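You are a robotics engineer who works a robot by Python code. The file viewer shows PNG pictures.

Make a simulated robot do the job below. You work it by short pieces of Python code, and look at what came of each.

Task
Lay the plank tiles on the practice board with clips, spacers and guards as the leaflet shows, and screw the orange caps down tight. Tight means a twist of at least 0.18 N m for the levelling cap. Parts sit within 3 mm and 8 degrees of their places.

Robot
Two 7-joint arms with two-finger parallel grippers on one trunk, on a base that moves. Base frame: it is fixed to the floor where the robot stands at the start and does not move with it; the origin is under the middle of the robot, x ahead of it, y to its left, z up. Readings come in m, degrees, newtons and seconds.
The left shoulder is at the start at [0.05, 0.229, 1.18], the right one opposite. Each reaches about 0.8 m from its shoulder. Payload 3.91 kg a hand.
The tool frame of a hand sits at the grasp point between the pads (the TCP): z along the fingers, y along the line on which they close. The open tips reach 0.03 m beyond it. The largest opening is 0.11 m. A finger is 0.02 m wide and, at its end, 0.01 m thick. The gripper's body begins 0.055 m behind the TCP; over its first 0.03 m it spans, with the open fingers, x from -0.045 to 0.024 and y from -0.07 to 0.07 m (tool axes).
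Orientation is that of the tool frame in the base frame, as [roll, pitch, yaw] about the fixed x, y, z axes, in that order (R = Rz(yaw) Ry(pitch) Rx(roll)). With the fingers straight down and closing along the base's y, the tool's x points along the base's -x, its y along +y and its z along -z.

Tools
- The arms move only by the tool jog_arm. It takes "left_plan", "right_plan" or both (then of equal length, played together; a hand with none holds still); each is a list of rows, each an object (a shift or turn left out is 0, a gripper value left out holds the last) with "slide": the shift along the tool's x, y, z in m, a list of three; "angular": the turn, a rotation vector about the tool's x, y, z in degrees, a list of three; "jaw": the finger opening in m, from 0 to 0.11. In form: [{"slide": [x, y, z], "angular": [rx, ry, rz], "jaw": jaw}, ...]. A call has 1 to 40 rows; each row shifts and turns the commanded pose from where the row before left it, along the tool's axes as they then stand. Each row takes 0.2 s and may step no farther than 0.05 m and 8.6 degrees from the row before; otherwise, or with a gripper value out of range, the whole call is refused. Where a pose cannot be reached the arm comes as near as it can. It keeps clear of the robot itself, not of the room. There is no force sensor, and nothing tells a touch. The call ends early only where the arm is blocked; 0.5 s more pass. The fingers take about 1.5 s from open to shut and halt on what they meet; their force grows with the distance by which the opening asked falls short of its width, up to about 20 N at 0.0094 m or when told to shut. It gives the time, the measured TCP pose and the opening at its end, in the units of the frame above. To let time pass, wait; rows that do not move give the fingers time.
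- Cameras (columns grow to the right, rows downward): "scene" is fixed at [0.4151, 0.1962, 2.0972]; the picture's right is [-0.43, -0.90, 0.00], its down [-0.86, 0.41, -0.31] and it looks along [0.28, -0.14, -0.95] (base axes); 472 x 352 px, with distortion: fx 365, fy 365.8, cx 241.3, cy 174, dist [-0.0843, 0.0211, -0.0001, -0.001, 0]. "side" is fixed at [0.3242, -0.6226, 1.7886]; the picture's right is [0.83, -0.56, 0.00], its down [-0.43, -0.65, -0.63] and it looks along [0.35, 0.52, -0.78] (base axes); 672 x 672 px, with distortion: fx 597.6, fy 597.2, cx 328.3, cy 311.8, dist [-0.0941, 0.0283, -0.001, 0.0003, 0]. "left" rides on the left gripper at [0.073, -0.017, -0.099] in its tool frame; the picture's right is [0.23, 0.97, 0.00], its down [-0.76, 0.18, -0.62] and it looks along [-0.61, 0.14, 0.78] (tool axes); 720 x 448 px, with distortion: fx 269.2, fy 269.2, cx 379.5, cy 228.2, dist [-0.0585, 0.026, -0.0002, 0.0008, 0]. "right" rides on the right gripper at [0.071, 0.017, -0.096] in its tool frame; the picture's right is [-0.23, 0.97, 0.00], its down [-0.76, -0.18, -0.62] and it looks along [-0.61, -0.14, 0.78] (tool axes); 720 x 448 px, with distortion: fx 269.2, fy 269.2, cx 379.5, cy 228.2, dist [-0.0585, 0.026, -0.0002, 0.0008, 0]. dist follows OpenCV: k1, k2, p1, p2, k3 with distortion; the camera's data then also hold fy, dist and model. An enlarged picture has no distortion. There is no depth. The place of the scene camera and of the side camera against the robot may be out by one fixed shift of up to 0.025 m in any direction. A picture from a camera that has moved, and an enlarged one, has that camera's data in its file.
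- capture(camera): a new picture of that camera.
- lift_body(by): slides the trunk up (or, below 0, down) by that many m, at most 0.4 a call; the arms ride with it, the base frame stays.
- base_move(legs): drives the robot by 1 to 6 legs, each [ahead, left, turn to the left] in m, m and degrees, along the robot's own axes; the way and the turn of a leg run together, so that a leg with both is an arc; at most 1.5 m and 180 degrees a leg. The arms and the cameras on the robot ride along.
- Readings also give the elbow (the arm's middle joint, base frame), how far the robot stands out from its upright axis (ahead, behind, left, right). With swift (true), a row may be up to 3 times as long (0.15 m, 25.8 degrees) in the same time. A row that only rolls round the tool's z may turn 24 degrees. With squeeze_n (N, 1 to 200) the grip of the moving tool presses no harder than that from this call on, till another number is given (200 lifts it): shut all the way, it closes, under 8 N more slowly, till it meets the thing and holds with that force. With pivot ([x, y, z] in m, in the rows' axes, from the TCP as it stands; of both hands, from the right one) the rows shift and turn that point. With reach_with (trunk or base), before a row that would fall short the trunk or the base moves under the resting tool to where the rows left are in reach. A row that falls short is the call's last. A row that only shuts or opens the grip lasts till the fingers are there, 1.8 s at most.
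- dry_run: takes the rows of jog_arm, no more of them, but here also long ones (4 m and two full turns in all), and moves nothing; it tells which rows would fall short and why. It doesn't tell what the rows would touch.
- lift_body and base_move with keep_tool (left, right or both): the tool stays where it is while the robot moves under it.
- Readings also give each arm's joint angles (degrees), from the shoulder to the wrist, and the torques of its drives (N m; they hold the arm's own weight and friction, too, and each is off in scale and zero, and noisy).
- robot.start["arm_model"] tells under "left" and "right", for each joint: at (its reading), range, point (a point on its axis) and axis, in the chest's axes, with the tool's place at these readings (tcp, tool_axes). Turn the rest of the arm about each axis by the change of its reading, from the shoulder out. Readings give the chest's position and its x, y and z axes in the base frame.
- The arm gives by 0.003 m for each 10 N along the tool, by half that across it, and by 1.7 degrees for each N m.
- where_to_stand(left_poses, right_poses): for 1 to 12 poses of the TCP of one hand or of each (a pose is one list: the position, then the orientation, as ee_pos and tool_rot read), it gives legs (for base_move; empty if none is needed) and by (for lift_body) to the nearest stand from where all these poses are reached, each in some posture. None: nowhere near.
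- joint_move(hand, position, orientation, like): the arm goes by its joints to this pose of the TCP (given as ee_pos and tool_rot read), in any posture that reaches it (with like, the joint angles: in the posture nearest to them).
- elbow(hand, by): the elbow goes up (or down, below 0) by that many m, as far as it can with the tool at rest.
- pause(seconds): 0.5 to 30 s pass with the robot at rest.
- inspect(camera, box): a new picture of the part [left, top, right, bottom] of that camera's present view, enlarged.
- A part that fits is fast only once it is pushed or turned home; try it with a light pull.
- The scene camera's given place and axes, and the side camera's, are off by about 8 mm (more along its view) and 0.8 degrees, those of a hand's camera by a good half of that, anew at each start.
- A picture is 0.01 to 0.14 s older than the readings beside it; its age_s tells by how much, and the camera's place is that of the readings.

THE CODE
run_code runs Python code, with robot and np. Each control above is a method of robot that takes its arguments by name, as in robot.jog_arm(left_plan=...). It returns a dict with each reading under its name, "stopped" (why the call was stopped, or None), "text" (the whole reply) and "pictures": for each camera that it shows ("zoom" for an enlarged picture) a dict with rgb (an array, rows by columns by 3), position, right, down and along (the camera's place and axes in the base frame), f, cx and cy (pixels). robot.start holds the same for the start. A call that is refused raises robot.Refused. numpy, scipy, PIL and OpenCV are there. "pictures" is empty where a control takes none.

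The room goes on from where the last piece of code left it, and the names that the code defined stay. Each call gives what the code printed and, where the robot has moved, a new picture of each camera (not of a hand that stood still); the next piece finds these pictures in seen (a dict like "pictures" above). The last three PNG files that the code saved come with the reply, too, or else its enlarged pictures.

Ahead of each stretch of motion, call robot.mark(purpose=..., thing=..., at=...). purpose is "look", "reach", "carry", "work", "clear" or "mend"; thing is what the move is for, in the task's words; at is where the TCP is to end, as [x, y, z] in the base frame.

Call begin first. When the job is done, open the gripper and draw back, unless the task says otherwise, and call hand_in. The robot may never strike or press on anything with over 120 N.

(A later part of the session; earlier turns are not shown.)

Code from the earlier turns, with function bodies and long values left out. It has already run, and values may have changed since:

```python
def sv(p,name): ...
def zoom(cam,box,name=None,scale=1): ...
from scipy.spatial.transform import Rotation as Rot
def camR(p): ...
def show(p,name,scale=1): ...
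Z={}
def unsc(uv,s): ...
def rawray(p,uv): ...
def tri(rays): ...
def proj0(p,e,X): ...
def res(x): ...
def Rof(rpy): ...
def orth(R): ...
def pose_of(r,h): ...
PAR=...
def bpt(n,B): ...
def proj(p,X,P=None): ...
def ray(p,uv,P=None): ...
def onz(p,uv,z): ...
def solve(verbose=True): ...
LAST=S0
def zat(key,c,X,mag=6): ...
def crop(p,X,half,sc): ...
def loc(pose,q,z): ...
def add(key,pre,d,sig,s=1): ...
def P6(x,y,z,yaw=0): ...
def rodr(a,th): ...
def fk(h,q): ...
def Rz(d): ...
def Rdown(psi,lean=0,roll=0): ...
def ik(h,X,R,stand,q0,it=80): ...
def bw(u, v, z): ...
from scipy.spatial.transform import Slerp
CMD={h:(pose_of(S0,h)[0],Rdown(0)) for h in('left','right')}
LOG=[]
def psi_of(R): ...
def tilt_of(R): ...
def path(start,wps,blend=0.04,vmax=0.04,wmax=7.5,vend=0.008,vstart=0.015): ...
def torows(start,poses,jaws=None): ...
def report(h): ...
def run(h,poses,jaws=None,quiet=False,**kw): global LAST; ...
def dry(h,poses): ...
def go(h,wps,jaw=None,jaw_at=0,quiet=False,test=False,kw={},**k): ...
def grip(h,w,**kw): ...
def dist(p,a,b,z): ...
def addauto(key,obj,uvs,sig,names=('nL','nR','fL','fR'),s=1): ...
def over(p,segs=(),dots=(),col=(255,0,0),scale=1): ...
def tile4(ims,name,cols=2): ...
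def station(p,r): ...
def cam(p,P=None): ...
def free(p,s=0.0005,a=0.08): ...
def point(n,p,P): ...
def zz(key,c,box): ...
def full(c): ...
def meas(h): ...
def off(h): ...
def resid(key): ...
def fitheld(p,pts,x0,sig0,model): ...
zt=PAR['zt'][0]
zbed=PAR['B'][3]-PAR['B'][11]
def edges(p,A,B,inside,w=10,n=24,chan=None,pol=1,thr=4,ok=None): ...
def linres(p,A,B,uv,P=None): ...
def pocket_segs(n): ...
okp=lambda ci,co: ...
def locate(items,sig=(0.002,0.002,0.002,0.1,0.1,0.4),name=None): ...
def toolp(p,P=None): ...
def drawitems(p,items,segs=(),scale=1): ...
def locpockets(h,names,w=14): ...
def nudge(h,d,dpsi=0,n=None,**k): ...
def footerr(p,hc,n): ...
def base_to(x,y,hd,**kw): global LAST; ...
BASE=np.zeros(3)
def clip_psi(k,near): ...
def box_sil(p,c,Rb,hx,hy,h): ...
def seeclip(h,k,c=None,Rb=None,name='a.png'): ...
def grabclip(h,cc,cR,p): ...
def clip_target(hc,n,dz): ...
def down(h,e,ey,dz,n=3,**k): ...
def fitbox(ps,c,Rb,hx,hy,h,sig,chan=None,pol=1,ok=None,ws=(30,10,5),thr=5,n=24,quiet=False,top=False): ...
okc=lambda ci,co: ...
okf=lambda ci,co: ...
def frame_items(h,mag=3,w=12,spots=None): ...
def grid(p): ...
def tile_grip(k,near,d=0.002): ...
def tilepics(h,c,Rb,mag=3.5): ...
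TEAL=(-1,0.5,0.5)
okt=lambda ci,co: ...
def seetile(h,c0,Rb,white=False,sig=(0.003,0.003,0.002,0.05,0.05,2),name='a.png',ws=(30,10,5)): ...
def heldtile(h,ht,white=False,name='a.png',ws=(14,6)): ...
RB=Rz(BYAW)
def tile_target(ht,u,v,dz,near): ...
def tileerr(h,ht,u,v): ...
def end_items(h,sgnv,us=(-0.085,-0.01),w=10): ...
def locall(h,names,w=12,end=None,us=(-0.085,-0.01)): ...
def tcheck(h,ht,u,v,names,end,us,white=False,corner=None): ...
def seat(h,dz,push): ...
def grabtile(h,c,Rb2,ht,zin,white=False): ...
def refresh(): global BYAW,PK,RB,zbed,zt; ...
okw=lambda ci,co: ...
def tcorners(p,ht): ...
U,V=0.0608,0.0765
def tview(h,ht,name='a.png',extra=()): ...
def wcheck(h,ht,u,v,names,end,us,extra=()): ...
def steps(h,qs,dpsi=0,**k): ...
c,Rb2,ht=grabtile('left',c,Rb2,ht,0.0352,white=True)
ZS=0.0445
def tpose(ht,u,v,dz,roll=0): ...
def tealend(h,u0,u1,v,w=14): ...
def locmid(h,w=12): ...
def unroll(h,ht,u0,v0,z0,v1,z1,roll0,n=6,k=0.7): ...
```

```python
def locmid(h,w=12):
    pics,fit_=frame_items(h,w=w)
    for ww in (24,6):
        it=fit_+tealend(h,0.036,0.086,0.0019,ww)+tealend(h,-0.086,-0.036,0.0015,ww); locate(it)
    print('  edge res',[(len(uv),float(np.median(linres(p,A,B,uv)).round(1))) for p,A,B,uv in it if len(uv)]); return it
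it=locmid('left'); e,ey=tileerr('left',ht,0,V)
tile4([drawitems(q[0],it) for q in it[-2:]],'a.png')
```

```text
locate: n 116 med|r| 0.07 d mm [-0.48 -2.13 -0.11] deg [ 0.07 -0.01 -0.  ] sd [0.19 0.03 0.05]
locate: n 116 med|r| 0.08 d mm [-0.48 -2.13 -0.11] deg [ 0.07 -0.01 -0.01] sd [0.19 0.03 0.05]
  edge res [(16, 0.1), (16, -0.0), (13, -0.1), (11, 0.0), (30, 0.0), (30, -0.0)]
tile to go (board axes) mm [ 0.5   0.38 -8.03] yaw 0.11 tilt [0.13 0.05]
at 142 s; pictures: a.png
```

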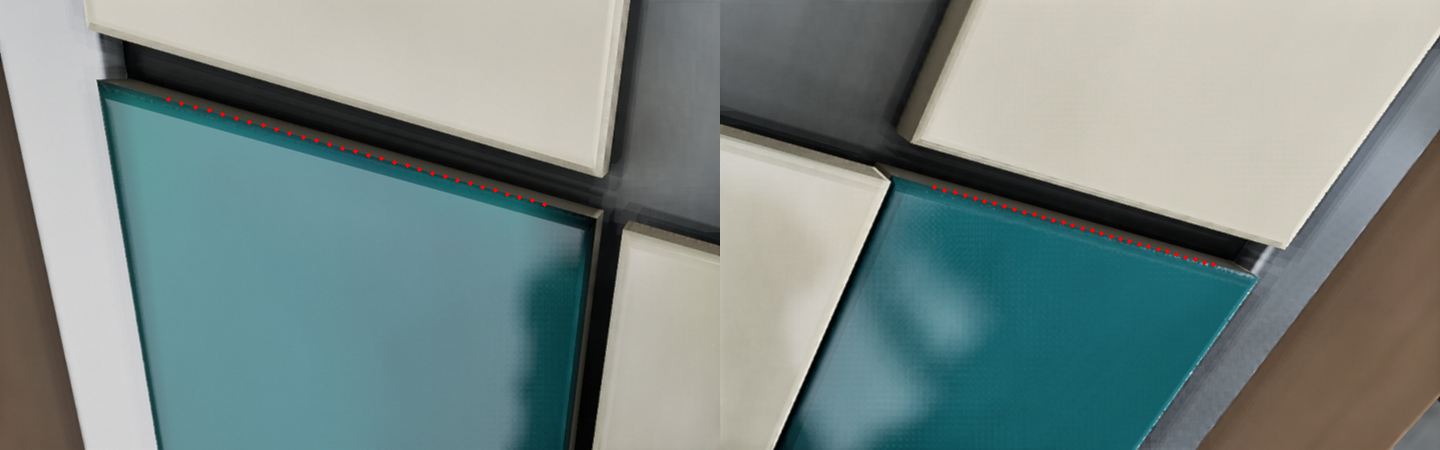

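```python
p=it[-2][0]
for nm,q,uv in [('white far end',it[-2][0],(370,111)),('teal far end',it[-2][0],(350,152)),('white near end',it[-1][0],(380,195)),('teal near end',it[-1][0],(370,230))]:
    print(nm,(RB.T@(onz(q,uv,zbed+0.007)-bw(0,0,0))*1e3).round(2))
r=steps('left',[(0.3,0,-1.5),(0.3,0,-3.0),(0.3,0,-4.2)])
it=locmid('left'); e,ey=tileerr('left',ht,0,V)
tview('left',ht)
```

```text
white far end [ 59.93  -2.55 872.18]
teal far end [ 62.35   2.13 872.18]
white near end [-61.62  -2.89 872.18]
teal near end [-63.01   1.49 872.18]
left t=143.0 pos [0.5875 0.1544 0.9055] psi 86.5 tilt [-0.21 -0.09] | meas-cmd mm [-0.6 -1.2  1.4] deg [-0.07  0.07 -0.04] jaw 0.0574 
   q [75.7, 59.3, -92.1, 128.9, -104.7, 83.3, 25.0] tau [8.71, 0.96, 4.84, 0.13, -0.52, -0.04, -0.12] stopped None
locate: n 114 med|r| 0.08 d mm [ 0.26 -1.16 -0.51] deg [ 0.06 -0.01 -0.01] sd [0.19 0.03 0.05]
locate: n 114 med|r| 0.08 d mm [ 0.27 -1.16 -0.51] deg [ 0.06 -0.   -0.01] sd [0.18 0.03 0.05]
  edge res [(16, 0.0), (16, -0.0), (12, -0.0), (10, 0.1), (30, 0.0), (30, -0.0)]
tile to go (board axes) mm [ 0.54  0.5  -4.66] yaw 0.08 tilt [0.04 0.  ]
at 143 s; pictures: scene, left, side, a.png
```

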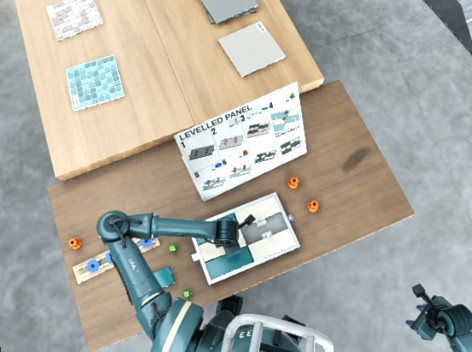

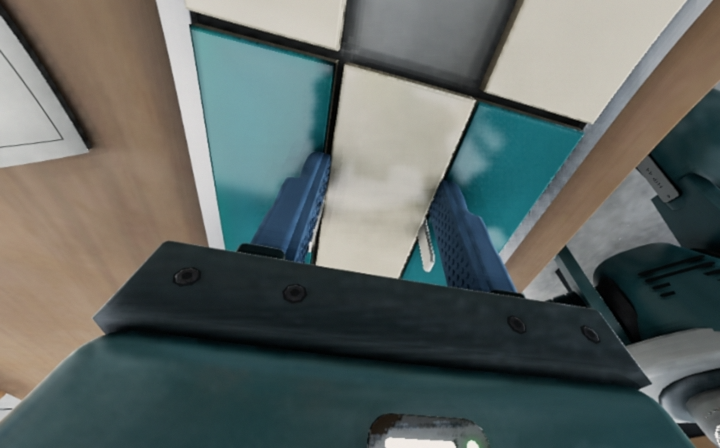

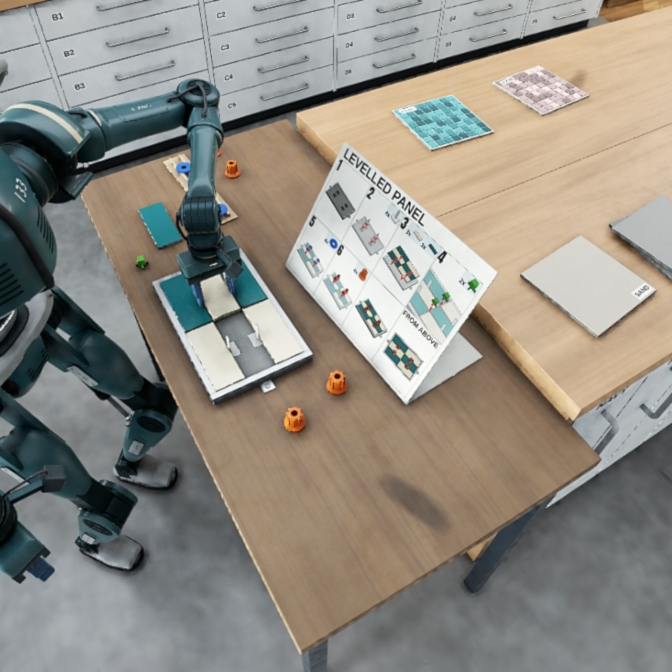

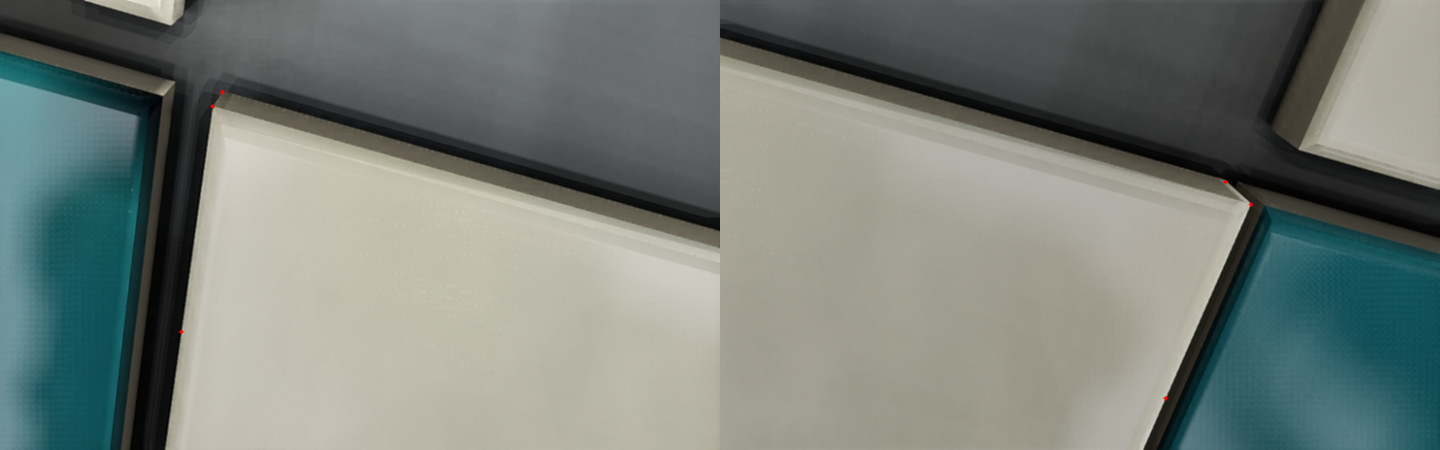

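```python
robot.mark(purpose='clear',thing='white tile',at=[0.587,0.154,0.975])
t,R=CMD['left']
r=run('left',[(t+[0,0,0.0008],R)]*2,[None,0.068])
it=locmid('left')
tview('left',ht,extra=[bw(0.0304,V,zbed+0.02),bw(-0.0304,V,zbed+0.02)])
```

```text
left t=143.7 pos [0.5883 0.1533 0.9046] psi 86.5 tilt [-0.11 -0.09] | meas-cmd mm [ 0.2 -2.3 -0.3] deg [-0.07 -0.03 -0.04] jaw 0.0678 
   q [75.7, 59.2, -92.1, 128.8, -104.7, 83.4, 24.9] tau [9.3, 0.86, 5.44, 1.38, 0.02, -0.1, -0.11] stopped None
locate: n 110 med|r| 0.16 d mm [-0.11 -0.54  0.12] deg [ 0.13 -0.05  0.06] sd [0.21 0.04 0.06]
locate: n 110 med|r| 0.15 d mm [-0.12 -0.55  0.13] deg [ 0.13 -0.05  0.06] sd [0.21 0.04 0.06]
  edge res [(16, 0.2), (16, -0.1), (10, 0.0), (8, -0.0), (30, 0.1), (30, -0.1)]
at 144 s; pictures: scene, left, side, a.png
```

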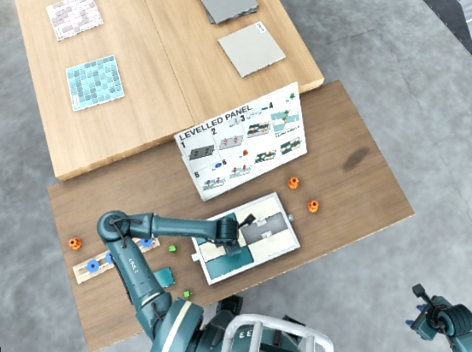

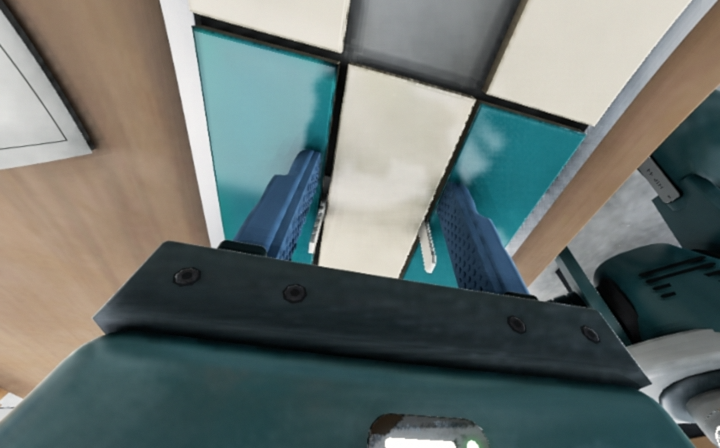

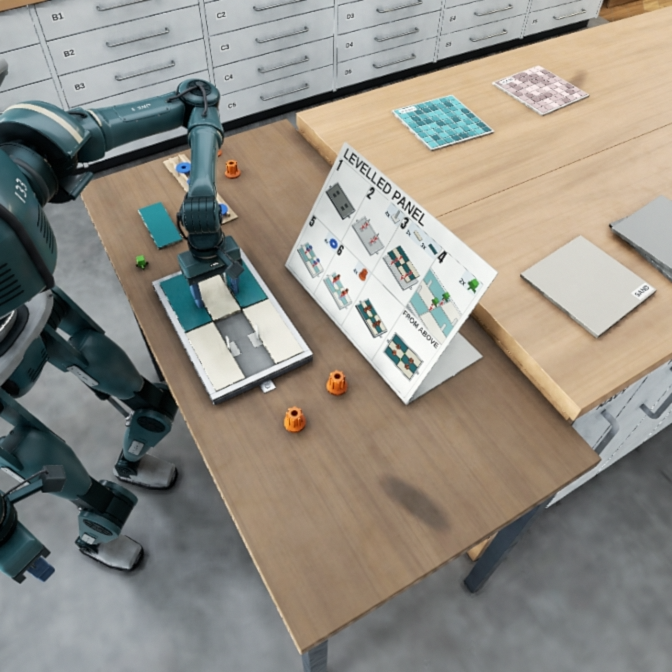

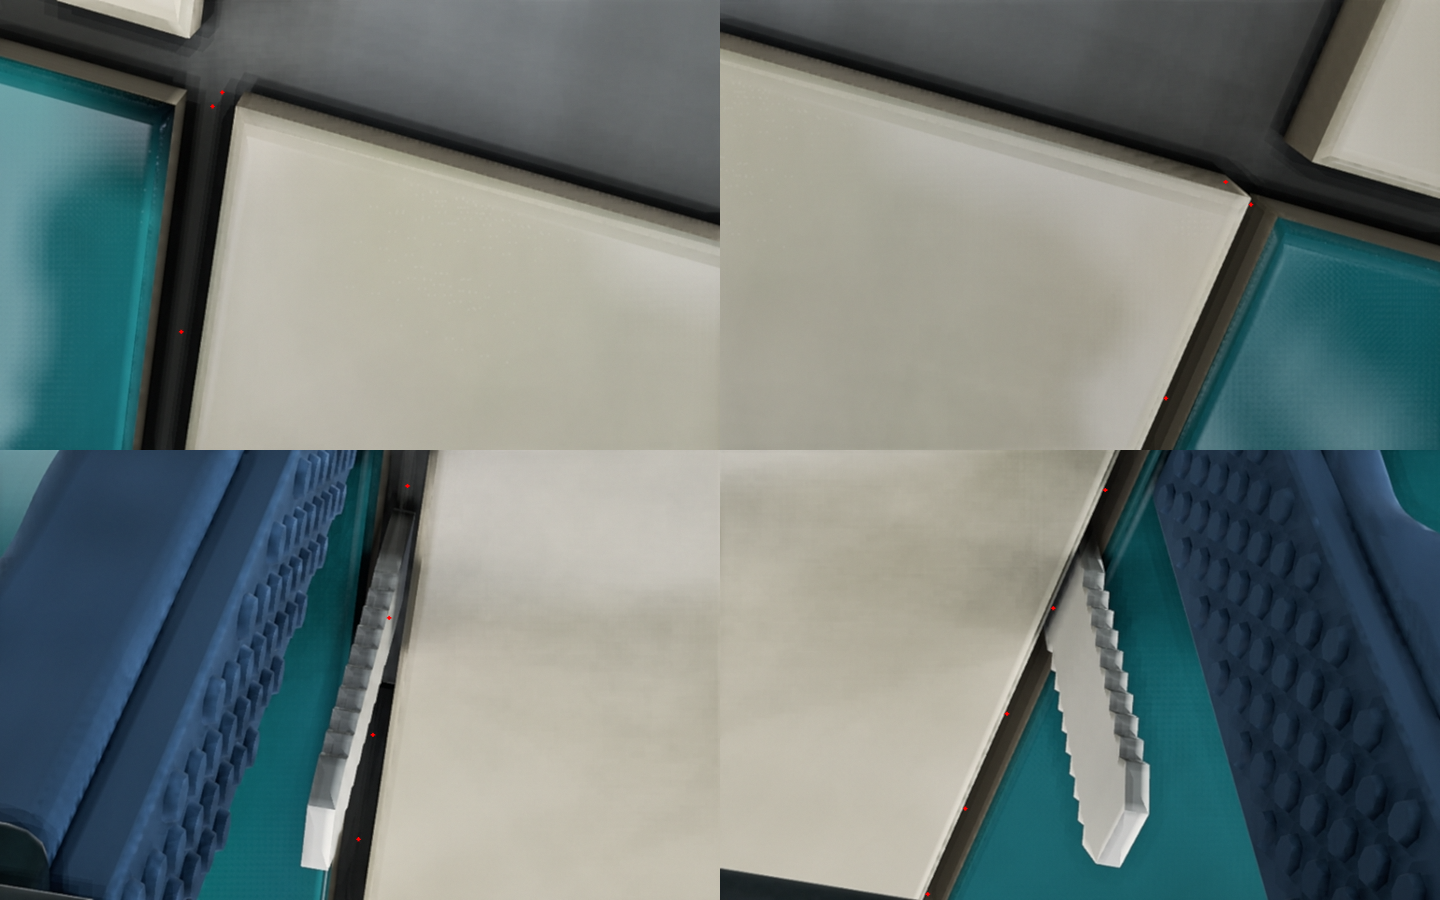

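```python
c=CMD['left'][0]
r=go('left',[(np.r_[c[:2],0.975],CMD['left'][1])],vend=0.015,quiet=True)
robot.mark(purpose='reach',thing='teal tile',at=[0.58,0.422,0.886])
psiL=psi_of(CMD['left'][1]); psiR=psi_of(CMD['right'][1]); RL,RR_=CMD['left'][1],CMD['right'][1]
BASE[:]=[0.2075,0.2636,-47.97]
r=base_to(0.18,0.25,-13.5)
ax=np.array(r['chest axes']); hd=np.degrees(np.arctan2(ax[0][1],ax[0][0])); print(hd)
BASE[:]=[r['chest position'][0],r['chest position'][1],hd]
CMD['left']=(CMD['left'][0],Rz(hd+47.97)@RL); CMD['right']=(CMD['right'][0],Rz(hd+47.97)@RR_)
tile4([zat('sa','side',bw(0,-0.07,zbed+0.01))['rgb'],zat('sb','side',bw(0,0.07,zbed+0.01))['rgb']],'a.png')
```

```text
time_s: 147.0
left_ee_pos: [0.5566, 0.3638, 0.9745]
left_tool_rot: [179.8, 0.0, -60.5]
left_gripper_width: 0.0678
left_joint angles: [82.9, 59.6, -85.3, 131.4, -93.5, 91.2, 26.0]
left_joint torques: [9.59, 0.17, 5.09, 0.3, -0.07, 0.09, -0.03]
left_elbow: [0.5208, 0.665, 1.1581]
right_ee_pos: [0.3934, -0.2003, 1.0315]
right_tool_rot: [-180.0, 0.0, 53.9]
right_gripper_width: 0.0445
right_joint angles: [88.7, 89.8, -79.7, 125.3, -84.6, 97.3, -32.8]
right_joint torques: [5.34, -1.91, 5.37, 0.46, -0.03, -0.09, 0.05]
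right_elbow: [0.107, -0.29, 1.1833]
trunk travel left (down, up): [-0.398, 0.105]
robot x, y, heading: [0.1743, 0.2505, -14.8]
stands out: [0.426, 0.295, 0.545, 0.601]
chest position: [0.1788, 0.2499, 1.1789]
chest axes: [[0.9667, -0.2558, 0.0001], [0.2558, 0.9667, 0.0004], [-0.0002, -0.0003, 1.0]]
-14.821429731059945
at 147 s; pictures: scene, right, left, side, a.png
```

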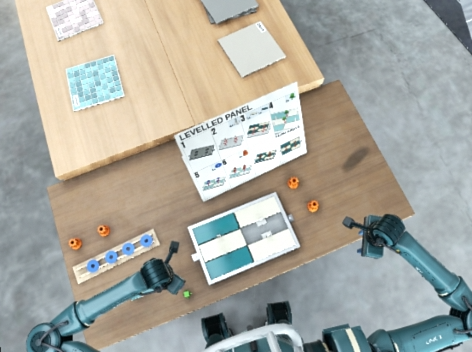

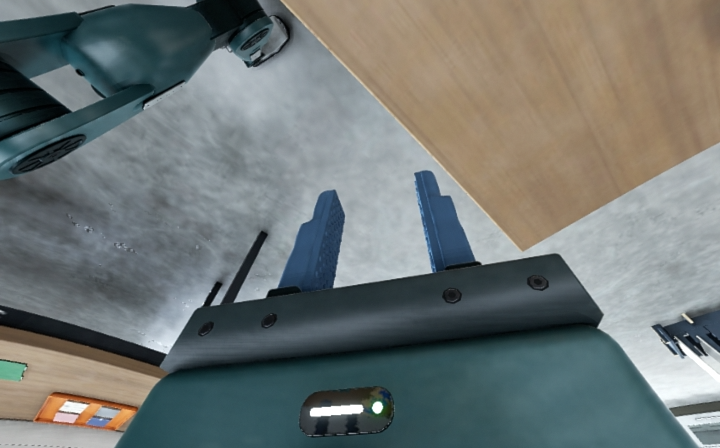

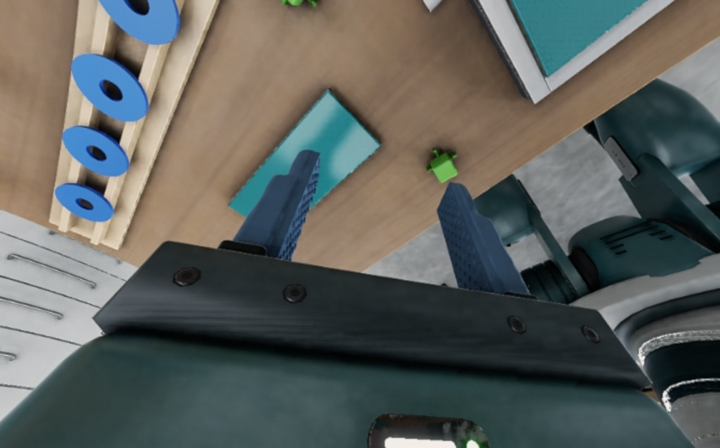

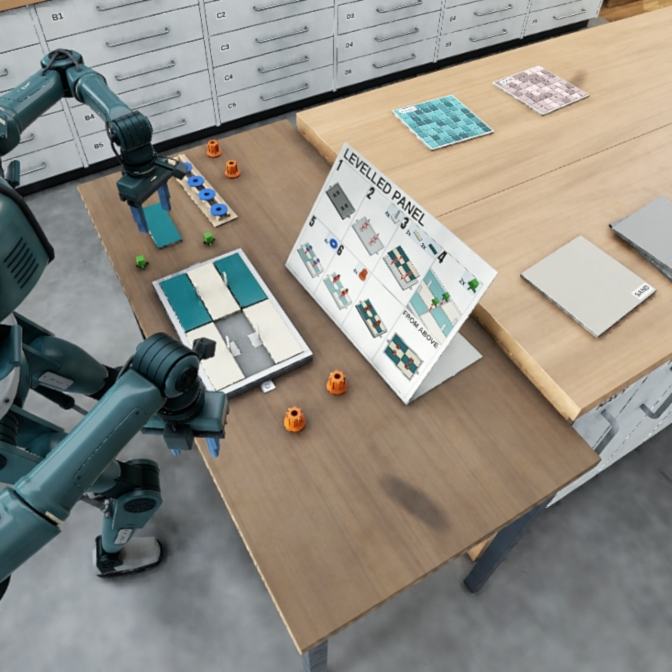

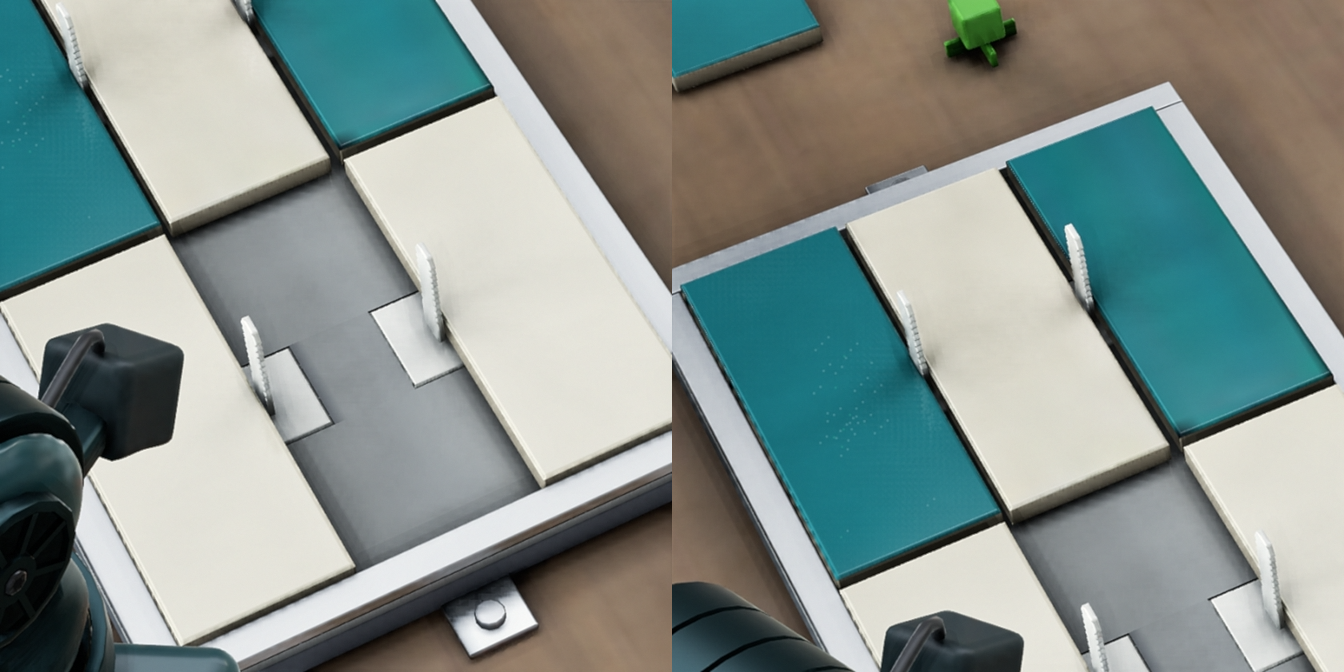

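```python
zz('L3_g','left',[45,45,205,145]); zz('L3_g2','left',[40,120,200,228]); zz('L3_s','left',[385,128,505,203]); zz('L3_b','left',[470,40,590,115])
tile4([Z[k]['rgb'] for k in('L3_g','L3_g2','L3_s','L3_b')],'a.png')
for k,n in [('L3_g','g2'),('L3_g2','g3'),('L3_g2','g4'),('L3_s','s2'),('L3_b','O_nL')]: print(k,n,proj(Z[k],point(n,Z[k],PAR)))
HW=0.0289
X,Rg=tile_grip('tC',85,d=0.001); X+=[0.0,0.001,0]
wp=[(np.r_[X[:2],0.935],Rg),(X,Rg)]
r=go('left',wp,blend=[0.025],vend=0.005,jaw=0.076)
c,Rb2,ht=seetile('left',np.r_[PAR['tC'][:2],zt],Rz(np.degrees(PAR['tC'][2])),name=None)
```

```text
L3_g g2 [291.0776 206.4369]
L3_g2 g3 [255.1552 141.0399]
L3_g2 g4 [205.7072 351.5242]
L3_s s2 [358.1126 261.7317]
L3_b O_nL [385.9641 374.5634]
left t=149.2 pos [0.5802 0.425  0.8859] psi 86.0 tilt [ 0.08 -0.31] | meas-cmd mm [-0.4  1.8 -0.5] deg [-0.31 -0.08  0.15] jaw 0.0755 
   q [71.8, 69.2, -91.1, 125.7, -105.9, 78.9, -21.2] tau [8.24, 2.37, 5.39, 1.74, -0.12, -0.13, -0.06] stopped None
fitbox n [18, 60, 12, 35, 36, 33, 39] med 0.10 d mm [-0.75  0.75  0.49] deg [-0.    0.   -0.07]
tile in tool mm [-22.06   0.8   36.07] yaw err -0.22 tilt [0. 0.] world [0.5816 0.4469 0.8502]
at 149 s; pictures: scene, left, side, a.png
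```

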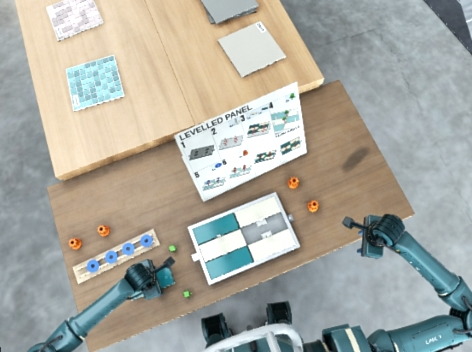

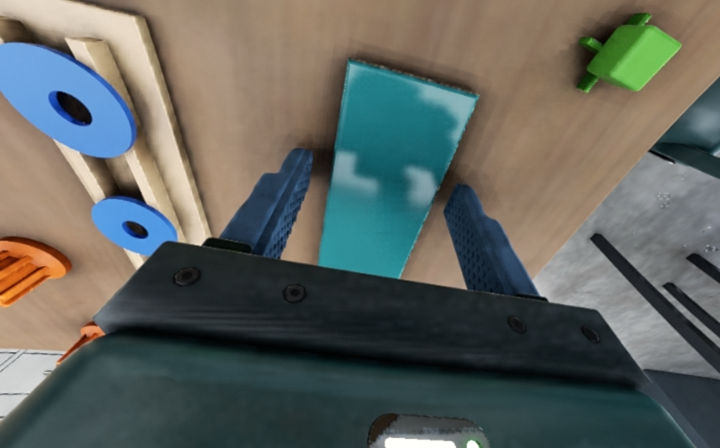

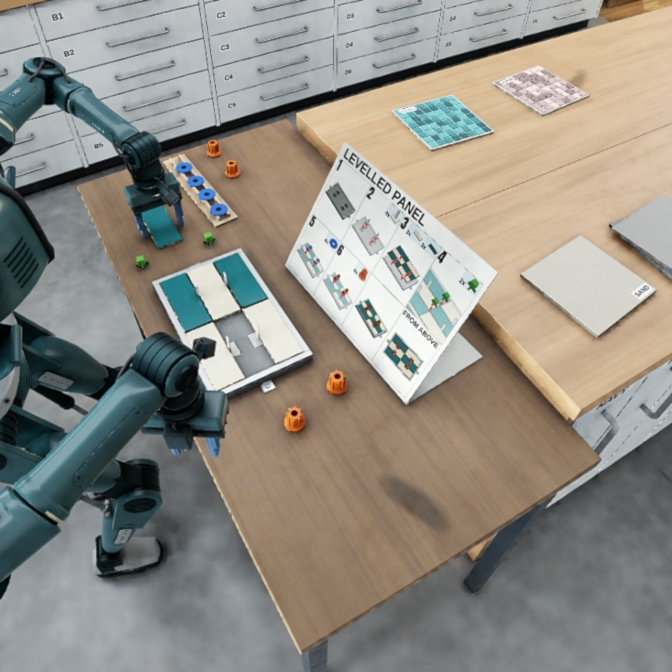

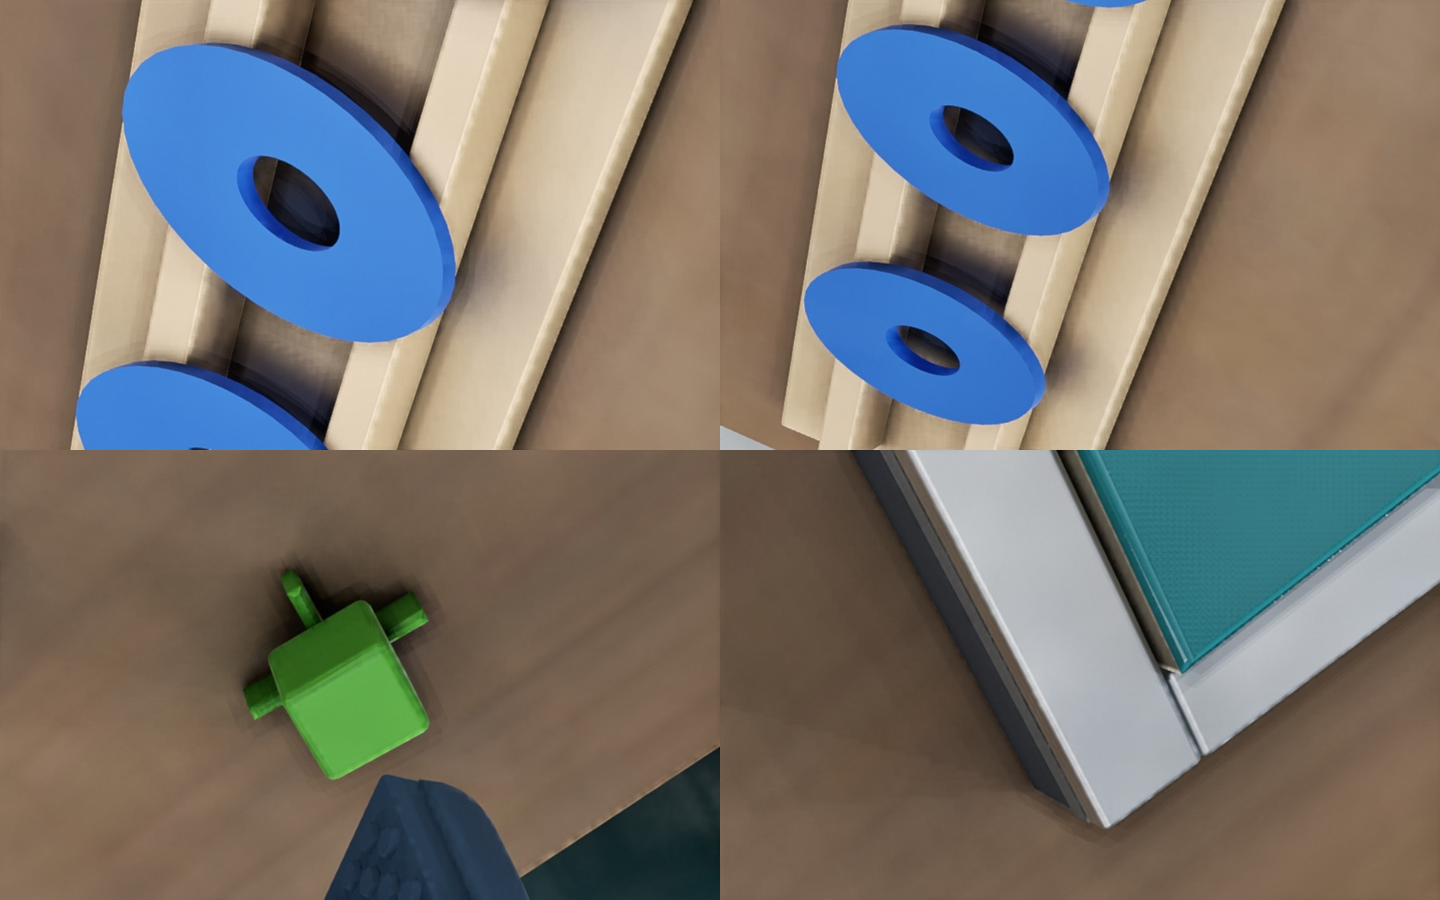

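```python
c,Rb2,ht=grabtile('left',c,Rb2,ht,0.0355)
assert 0.055<LAST['left_gripper_width']<0.059 and 0.033<ht[0][2]<0.0366
tg,Rt=tpose(ht,-0.0015,-V,ZS+0.014,12); c=CMD['left'][0]
robot.mark(purpose='carry',thing='teal tile',at=[float(a) for a in tpose(ht,0,-V,0.004)[0]])
wp=[(np.r_[c[:2],0.985],CMD['left'][1]),(np.array([0.585,0.12,0.99]),orth(Rt+Rdown(86))),(tg+[0,0,0.025],Rt),(tg,Rt)]
d=robot.dry_run(left_plan=torows(CMD['left'],path(CMD['left'],wp,blend=[0.04,0.05,0.015],vmax=0.035)))['text']; print(d)
assert 'every row' in d
r=go('left',wp,blend=[0.04,0.05,0.015],vend=0.004,vstart=0.008,vmax=0.035)
ps,items=locall('left',[],w=16,end=-1,us=(-0.02,0.02)); e,ey=tileerr('left',ht,0,-V)
tview('left',ht)
```

```text
left t=150.4 pos [0.5808 0.423  0.8856] psi 85.5 tilt [ 0.07 -0.41] | meas-cmd mm [ 1.  -0.2 -0.2] deg [-0.41 -0.07 -0.35] jaw 0.0578 
   q [71.6, 69.0, -91.1, 125.7, -106.2, 78.8, -21.3] tau [8.19, 1.64, 5.24, 1.26, 0.02, 0.13, -0.05] stopped None
fitbox n [17, 60, 13, 33, 29, 29, 32] med 0.11 d mm [ 1.23 -0.01  0.6 ] deg [-0.    0.    0.01]
tile in tool mm [-23.25   0.06  34.77] yaw err 0.21 tilt [0.   0.01] world [0.5828 0.4468 0.8508]
every row is in reach
left t=154.5 pos [0.5829 0.0017 0.9574] psi 85.8 tilt [-11.8    0.67] | meas-cmd mm [-1.  -0.2 -0.4] deg [ 0.11  0.02 -0.35] jaw 0.0 
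   q [83.3, -14.5, -86.1, 49.7, -86.9, 93.0, -15.1] tau [14.46, -1.06, 4.76, 1.31, 0.08, -0.03, -0.1] stopped None
locate: n 94 med|r| 0.10 d mm [-0.8  -0.77  0.83] deg [0.07 0.   0.02] sd [0.24 0.12 0.1 ]
  edge res [(16, 0.1), (16, -0.0), (16, -0.1), (16, 0.1), (30, 0.0)]
tile to go (board axes) mm [  2.63   0.26 -59.12] yaw 0.35 tilt [12.01 -0.29]
at 154 s; pictures: scene, left, side, a.png
```

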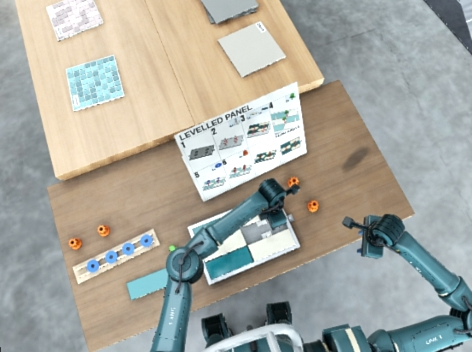

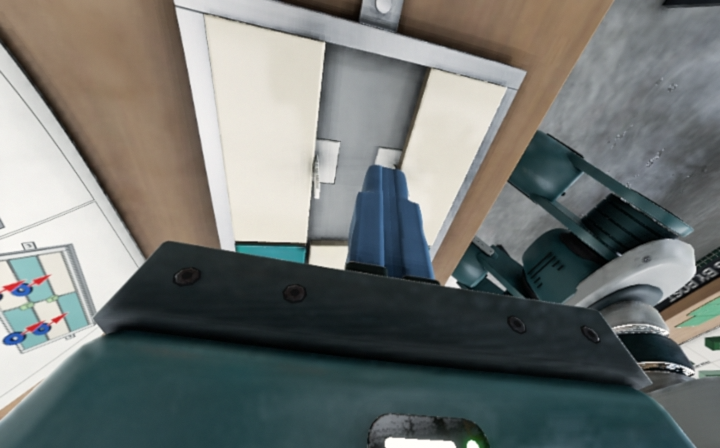

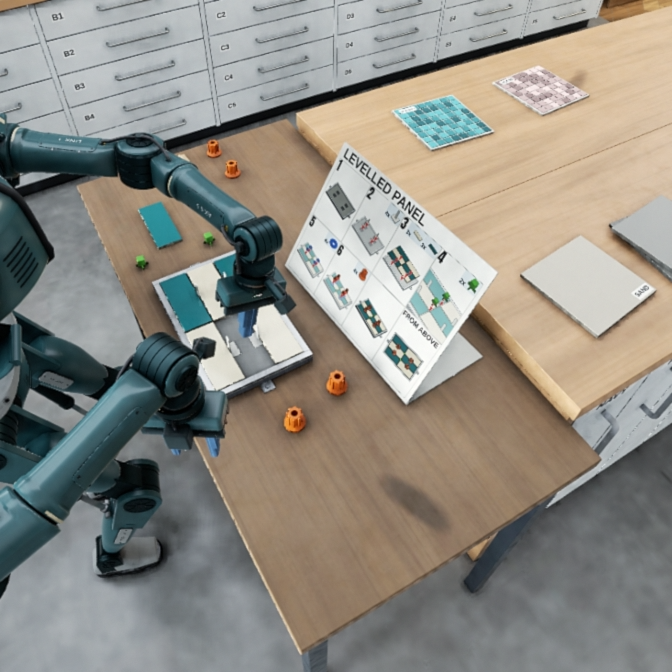

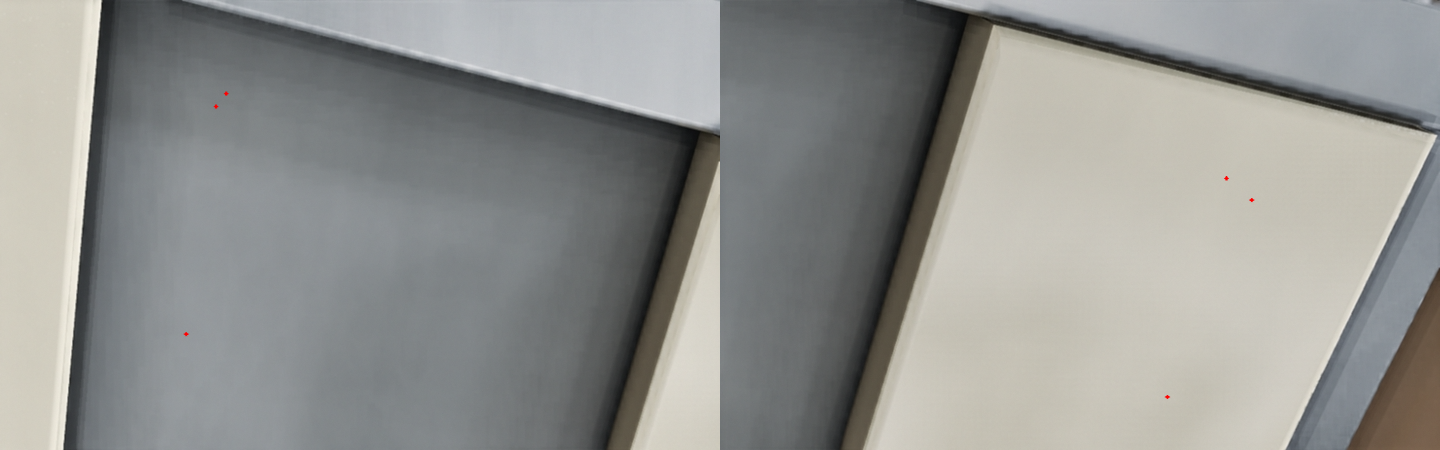

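```python
c0=np.r_[PAR['tC'][:2],zt]; Rb=Rz(np.degrees(PAR['tC'][2]))
pa=zat('sa','side',c0); pb=zat('sb','scene',c0)
dots=[c0+Rb@np.array([a*0.0287,b*0.0747,0.0077]) for a in(1,-1) for b in(1,-1)]
tile4([over(pa,dots=dots)[160:511,100:572],over(pb,dots=dots)],'a.png')
for r_ in LOG[-3:]: print(r_['time_s'],r_['left_gripper_width'],r_['left_ee_pos'],r_['text'][-150:].replace('\n',' | '))
```

```text
149.2 0.0755 [0.5802, 0.425, 0.8859] out: [0.404, 0.295, 0.573, 0.601] | chest position: [0.179, 0.2502, 1.1789] | chest axes: [[0.9668, -0.2555, 0.0], [0.2555, 0.9668, 0.0], [0.0, 0.0, 1.0]]
150.4 0.0578 [0.5808, 0.423, 0.8856] out: [0.403, 0.295, 0.573, 0.601] | chest position: [0.179, 0.2502, 1.1789] | chest axes: [[0.9668, -0.2555, 0.0], [0.2555, 0.9668, 0.0], [0.0, 0.0, 1.0]]
154.5 0.0 [0.5829, 0.0017, 0.9574]  [0.544, 0.295, 0.295, 0.601] | chest position: [0.1785, 0.2495, 1.1801] | chest axes: [[0.9668, -0.2555, 0.0001], [0.2555, 0.9668, 0.0], [0.0, 0.0, 1.0]]
at 154 s; pictures: a.png
```

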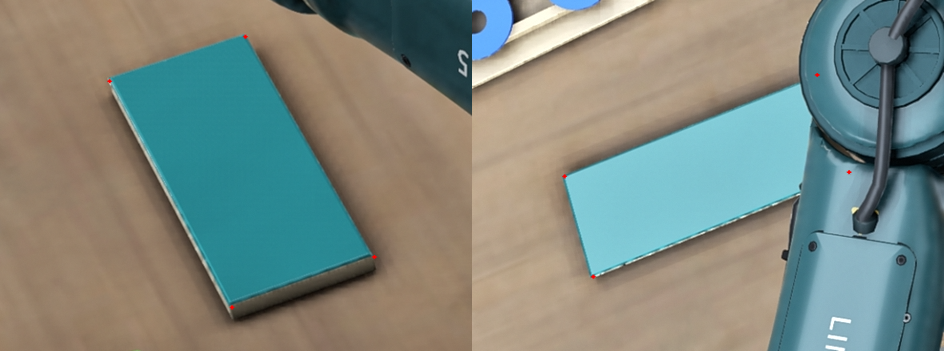

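```python
X,Rg=tile_grip('tC',85,d=0.002); X+=[-0.0005,0.0005,0]; c=CMD['left'][0]
robot.mark(purpose='mend',thing='teal tile',at=[float(a) for a in X])
wp=[(c+[0,0.02,0.025],CMD['left'][1]),(np.array([0.585,0.25,0.98]),Rg),(np.r_[X[:2],0.945],Rg),(X,Rg)]
r=go('left',wp,blend=[0.015,0.08,0.03],vend=0.005,jaw=0.076,jaw_at=0.2)
HW=0.02897
c,Rb2,ht=seetile('left',np.r_[PAR['tC'][:2],zt],Rz(np.degrees(PAR['tC'][2])),name=None)
c,Rb2,ht=grabtile('left',c,Rb2,ht,0.034)
tile4([Z['t0']['rgb'],Z['t1']['rgb']],'a.png')
```

```text
left t=158.0 pos [0.5813 0.4226 0.884 ] psi 85.8 tilt [0.11 0.19] | meas-cmd mm [ 1.2 -0.1 -1.4] deg [ 0.19 -0.11 -0.05] jaw 0.076 
   q [75.2, 68.7, -94.8, 125.8, -105.6, 78.3, -20.5] tau [7.99, 1.89, 5.25, 1.74, -0.15, -0.07, -0.1] stopped None
fitbox n [18, 60, 12, 34, 36, 32, 39] med 0.10 d mm [0.32 1.33 0.55] deg [-0.    0.   -0.35]
tile in tool mm [-24.48   0.29  34.88] yaw err -0.27 tilt [0. 0.] world [0.5826 0.4474 0.8502]
left t=159.1 pos [0.5792 0.424  0.8835] psi 85.7 tilt [0.21 0.18] | meas-cmd mm [-0.6  1.3 -1. ] deg [ 0.18 -0.21 -0.15] jaw 0.0575 
   q [75.0, 68.7, -94.9, 125.8, -105.9, 78.1, -20.5] tau [8.31, 1.45, 5.35, 1.3, 0.01, 0.0, -0.09] stopped None
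fitbox n [15, 60, 12, 28, 30, 28, 31] med 0.08 d mm [-0.76  0.76 -0.05] deg [-0.    0.    0.02]
tile in tool mm [-24.15  -0.07  33.73] yaw err -0.22 tilt [0. 0.] world [0.5819 0.4482 0.8502]
at 159 s; pictures: scene, left, side, a.png
```

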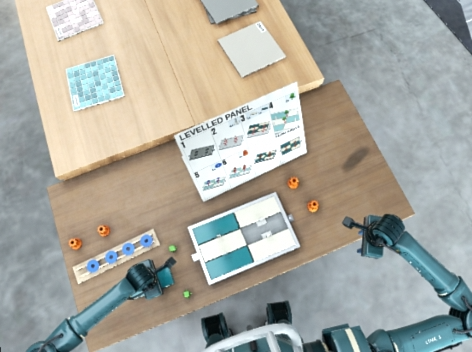

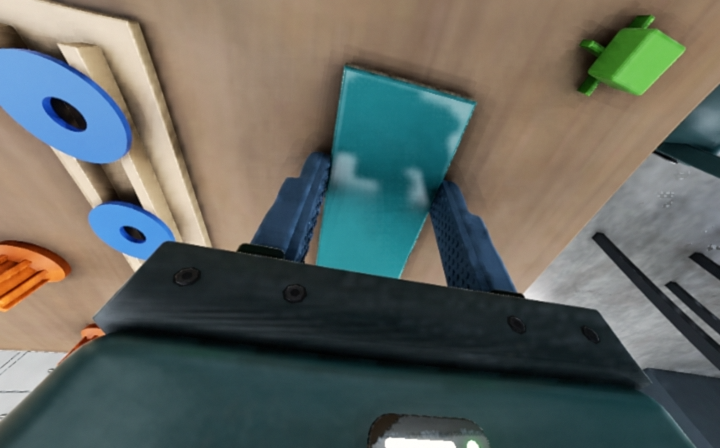

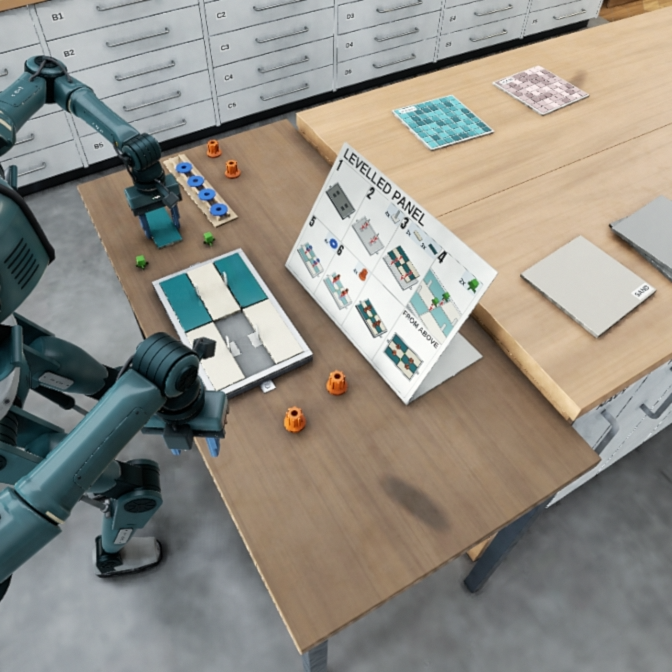

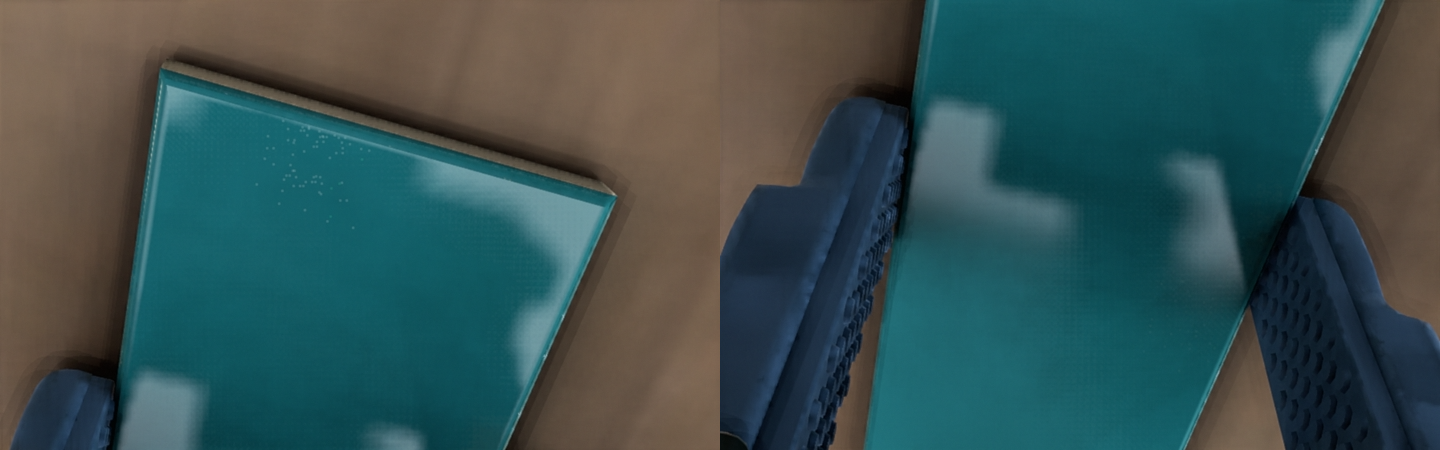

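```python
robot.mark(purpose='carry',thing='teal tile',at=[float(a) for a in tpose(ht,0,-V,0.005)[0]])
c=CMD['left'][0]
r=go('left',[(c+[0,0,0.015],CMD['left'][1])],vstart=0.004,vmax=0.01,vend=0.01)
c_,Rb2,ht1=heldtile('left',ht,name=None)
assert 0.055<LAST['left_gripper_width']<0.059 and abs(ht1[0][2]-ht[0][2])<0.001
tg,Rt=tpose(ht,-0.0015,-V,ZS+0.014,12); tg+=[0.0008,0.0005,0]
wp=[(np.r_[c[:2],0.985],CMD['left'][1]),(np.array([0.585,0.12,0.99]),orth(Rt+Rdown(86))),(tg+[0,0,0.025],Rt),(tg,Rt)]
r=go('left',wp,blend=[0.04,0.05,0.015],vend=0.004,vstart=0.008,vmax=0.033)
ps,items=locall('left',[],w=16,end=-1,us=(-0.02,0.02)); e,ey=tileerr('left',ht,0,-V)
tview('left',ht)
```

```text
left t=159.9 pos [0.5789 0.4243 0.8972] psi 85.7 tilt [0.21 0.08] | meas-cmd mm [-0.9  1.6 -2.3] deg [ 0.08 -0.21 -0.15] jaw 0.0575 
   q [76.4, 69.6, -93.5, 127.0, -103.9, 79.9, -20.7] tau [8.84, 1.54, 5.8, 1.21, -0.03, 0.08, -0.1] stopped None
fitbox n [15, 60, 13, 30, 30, 27, 32] med 0.08 d mm [-0.   -0.01 -0.03] deg [-0.01  0.04 -0.  ]
tile in tool mm [-24.14  -0.07  33.76] yaw err -0.22 tilt [0.06 0.15] world [0.5815 0.4484 0.8643]
left t=164.1 pos [0.5836 0.0011 0.9579] psi 86.2 tilt [-11.68   0.97] | meas-cmd mm [-0.8 -0.1  1.3] deg [-0.06  0.   -0.26] jaw 0.0575 
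   q [84.7, -14.9, -87.4, 48.9, -85.1, 92.9, -15.0] tau [15.73, -0.53, 5.49, 1.19, 0.18, 0.06, 0.0] stopped None
locate: n 82 med|r| 0.09 d mm [-0.06 -0.67 -0.08] deg [ 0.04  0.   -0.03] sd [0.24 0.13 0.12]
  edge res [(16, 0.0), (16, 0.0), (16, -0.1), (4, 0.3), (30, -0.0)]
tile to go (board axes) mm [  0.98  -0.03 -59.58] yaw 0.26 tilt [11.9  -0.07]
at 164 s; pictures: scene, left, side, a.png
```

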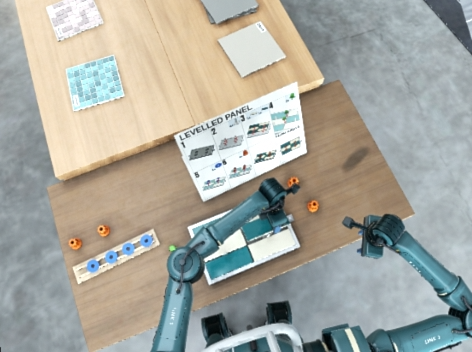

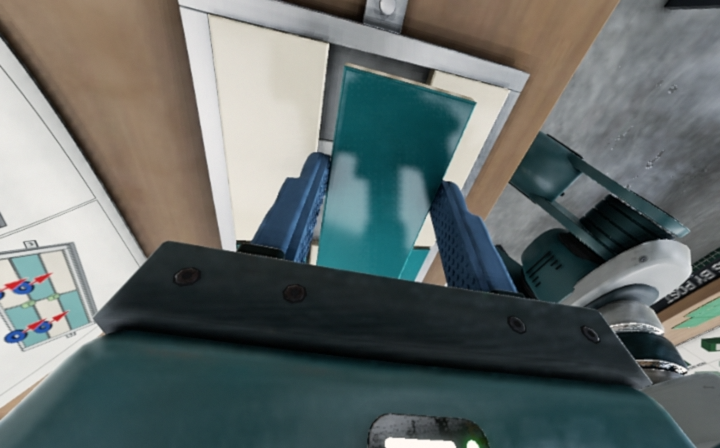

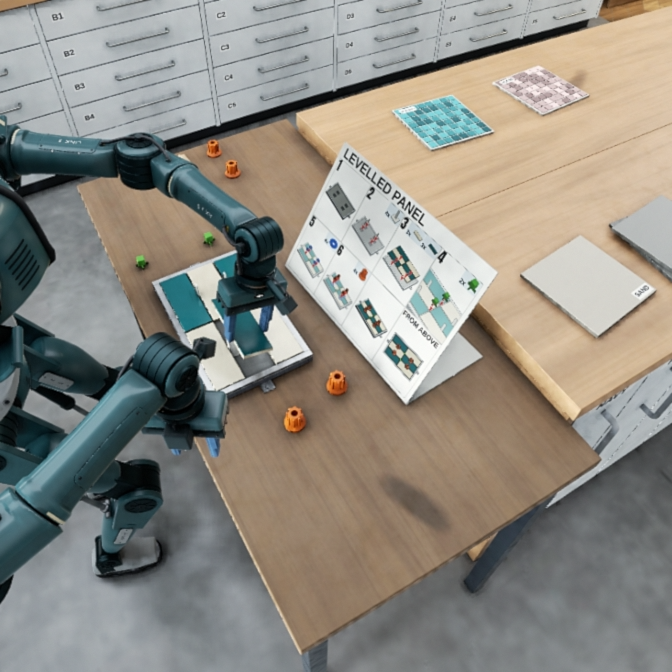

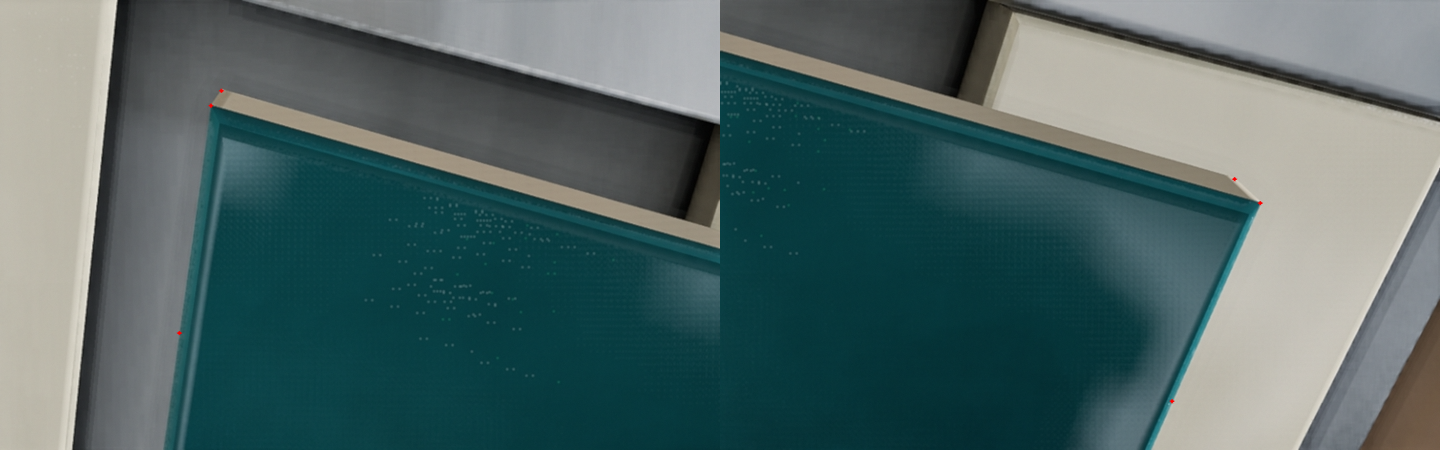

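```python
r=steps('left',[(-0.8,0.3,-4),(-0.8,0.3,-9.5),(-0.7,0.3,-14),(0.7,0.3,-15.8),(1.7,0.3,-17.3),(1.7,0.3,-21.5),(1.7,0.3,-26)])
ps,items=locall('left',[],w=16,end=-1,us=(-0.02,0.02)); e,ey=tileerr('left',ht,0,-V)
tile4([zat('tv','left',X)['rgb'] for X in [bw(0.0304,-V,zbed+ZS-0.01),bw(-0.0304,-V,zbed+ZS-0.01)]],'a.png')
```

```text
left t=165.8 pos [0.5847 0.0037 0.9301] psi 86.2 tilt [-11.68   0.97] | meas-cmd mm [-1.4  2.3 -0.5] deg [-0.06  0.   -0.26] jaw 0.0575 
   q [82.1, -14.7, -89.1, 48.5, -86.4, 90.6, -15.8] tau [14.94, -1.32, 5.05, 0.87, 0.23, 0.05, -0.08] stopped None
locate: n 78 med|r| 0.07 d mm [-0.25 -1.08  0.  ] deg [0.02 0.   0.03] sd [0.21 0.09 0.12]
  edge res [(16, 0.0), (16, -0.0), (16, -0.0), (30, -0.0)]
tile to go (board axes) mm [ -0.05  -2.27 -32.09] yaw 0.23 tilt [11.91 -0.04]
at 166 s; pictures: scene, left, side, a.png
```

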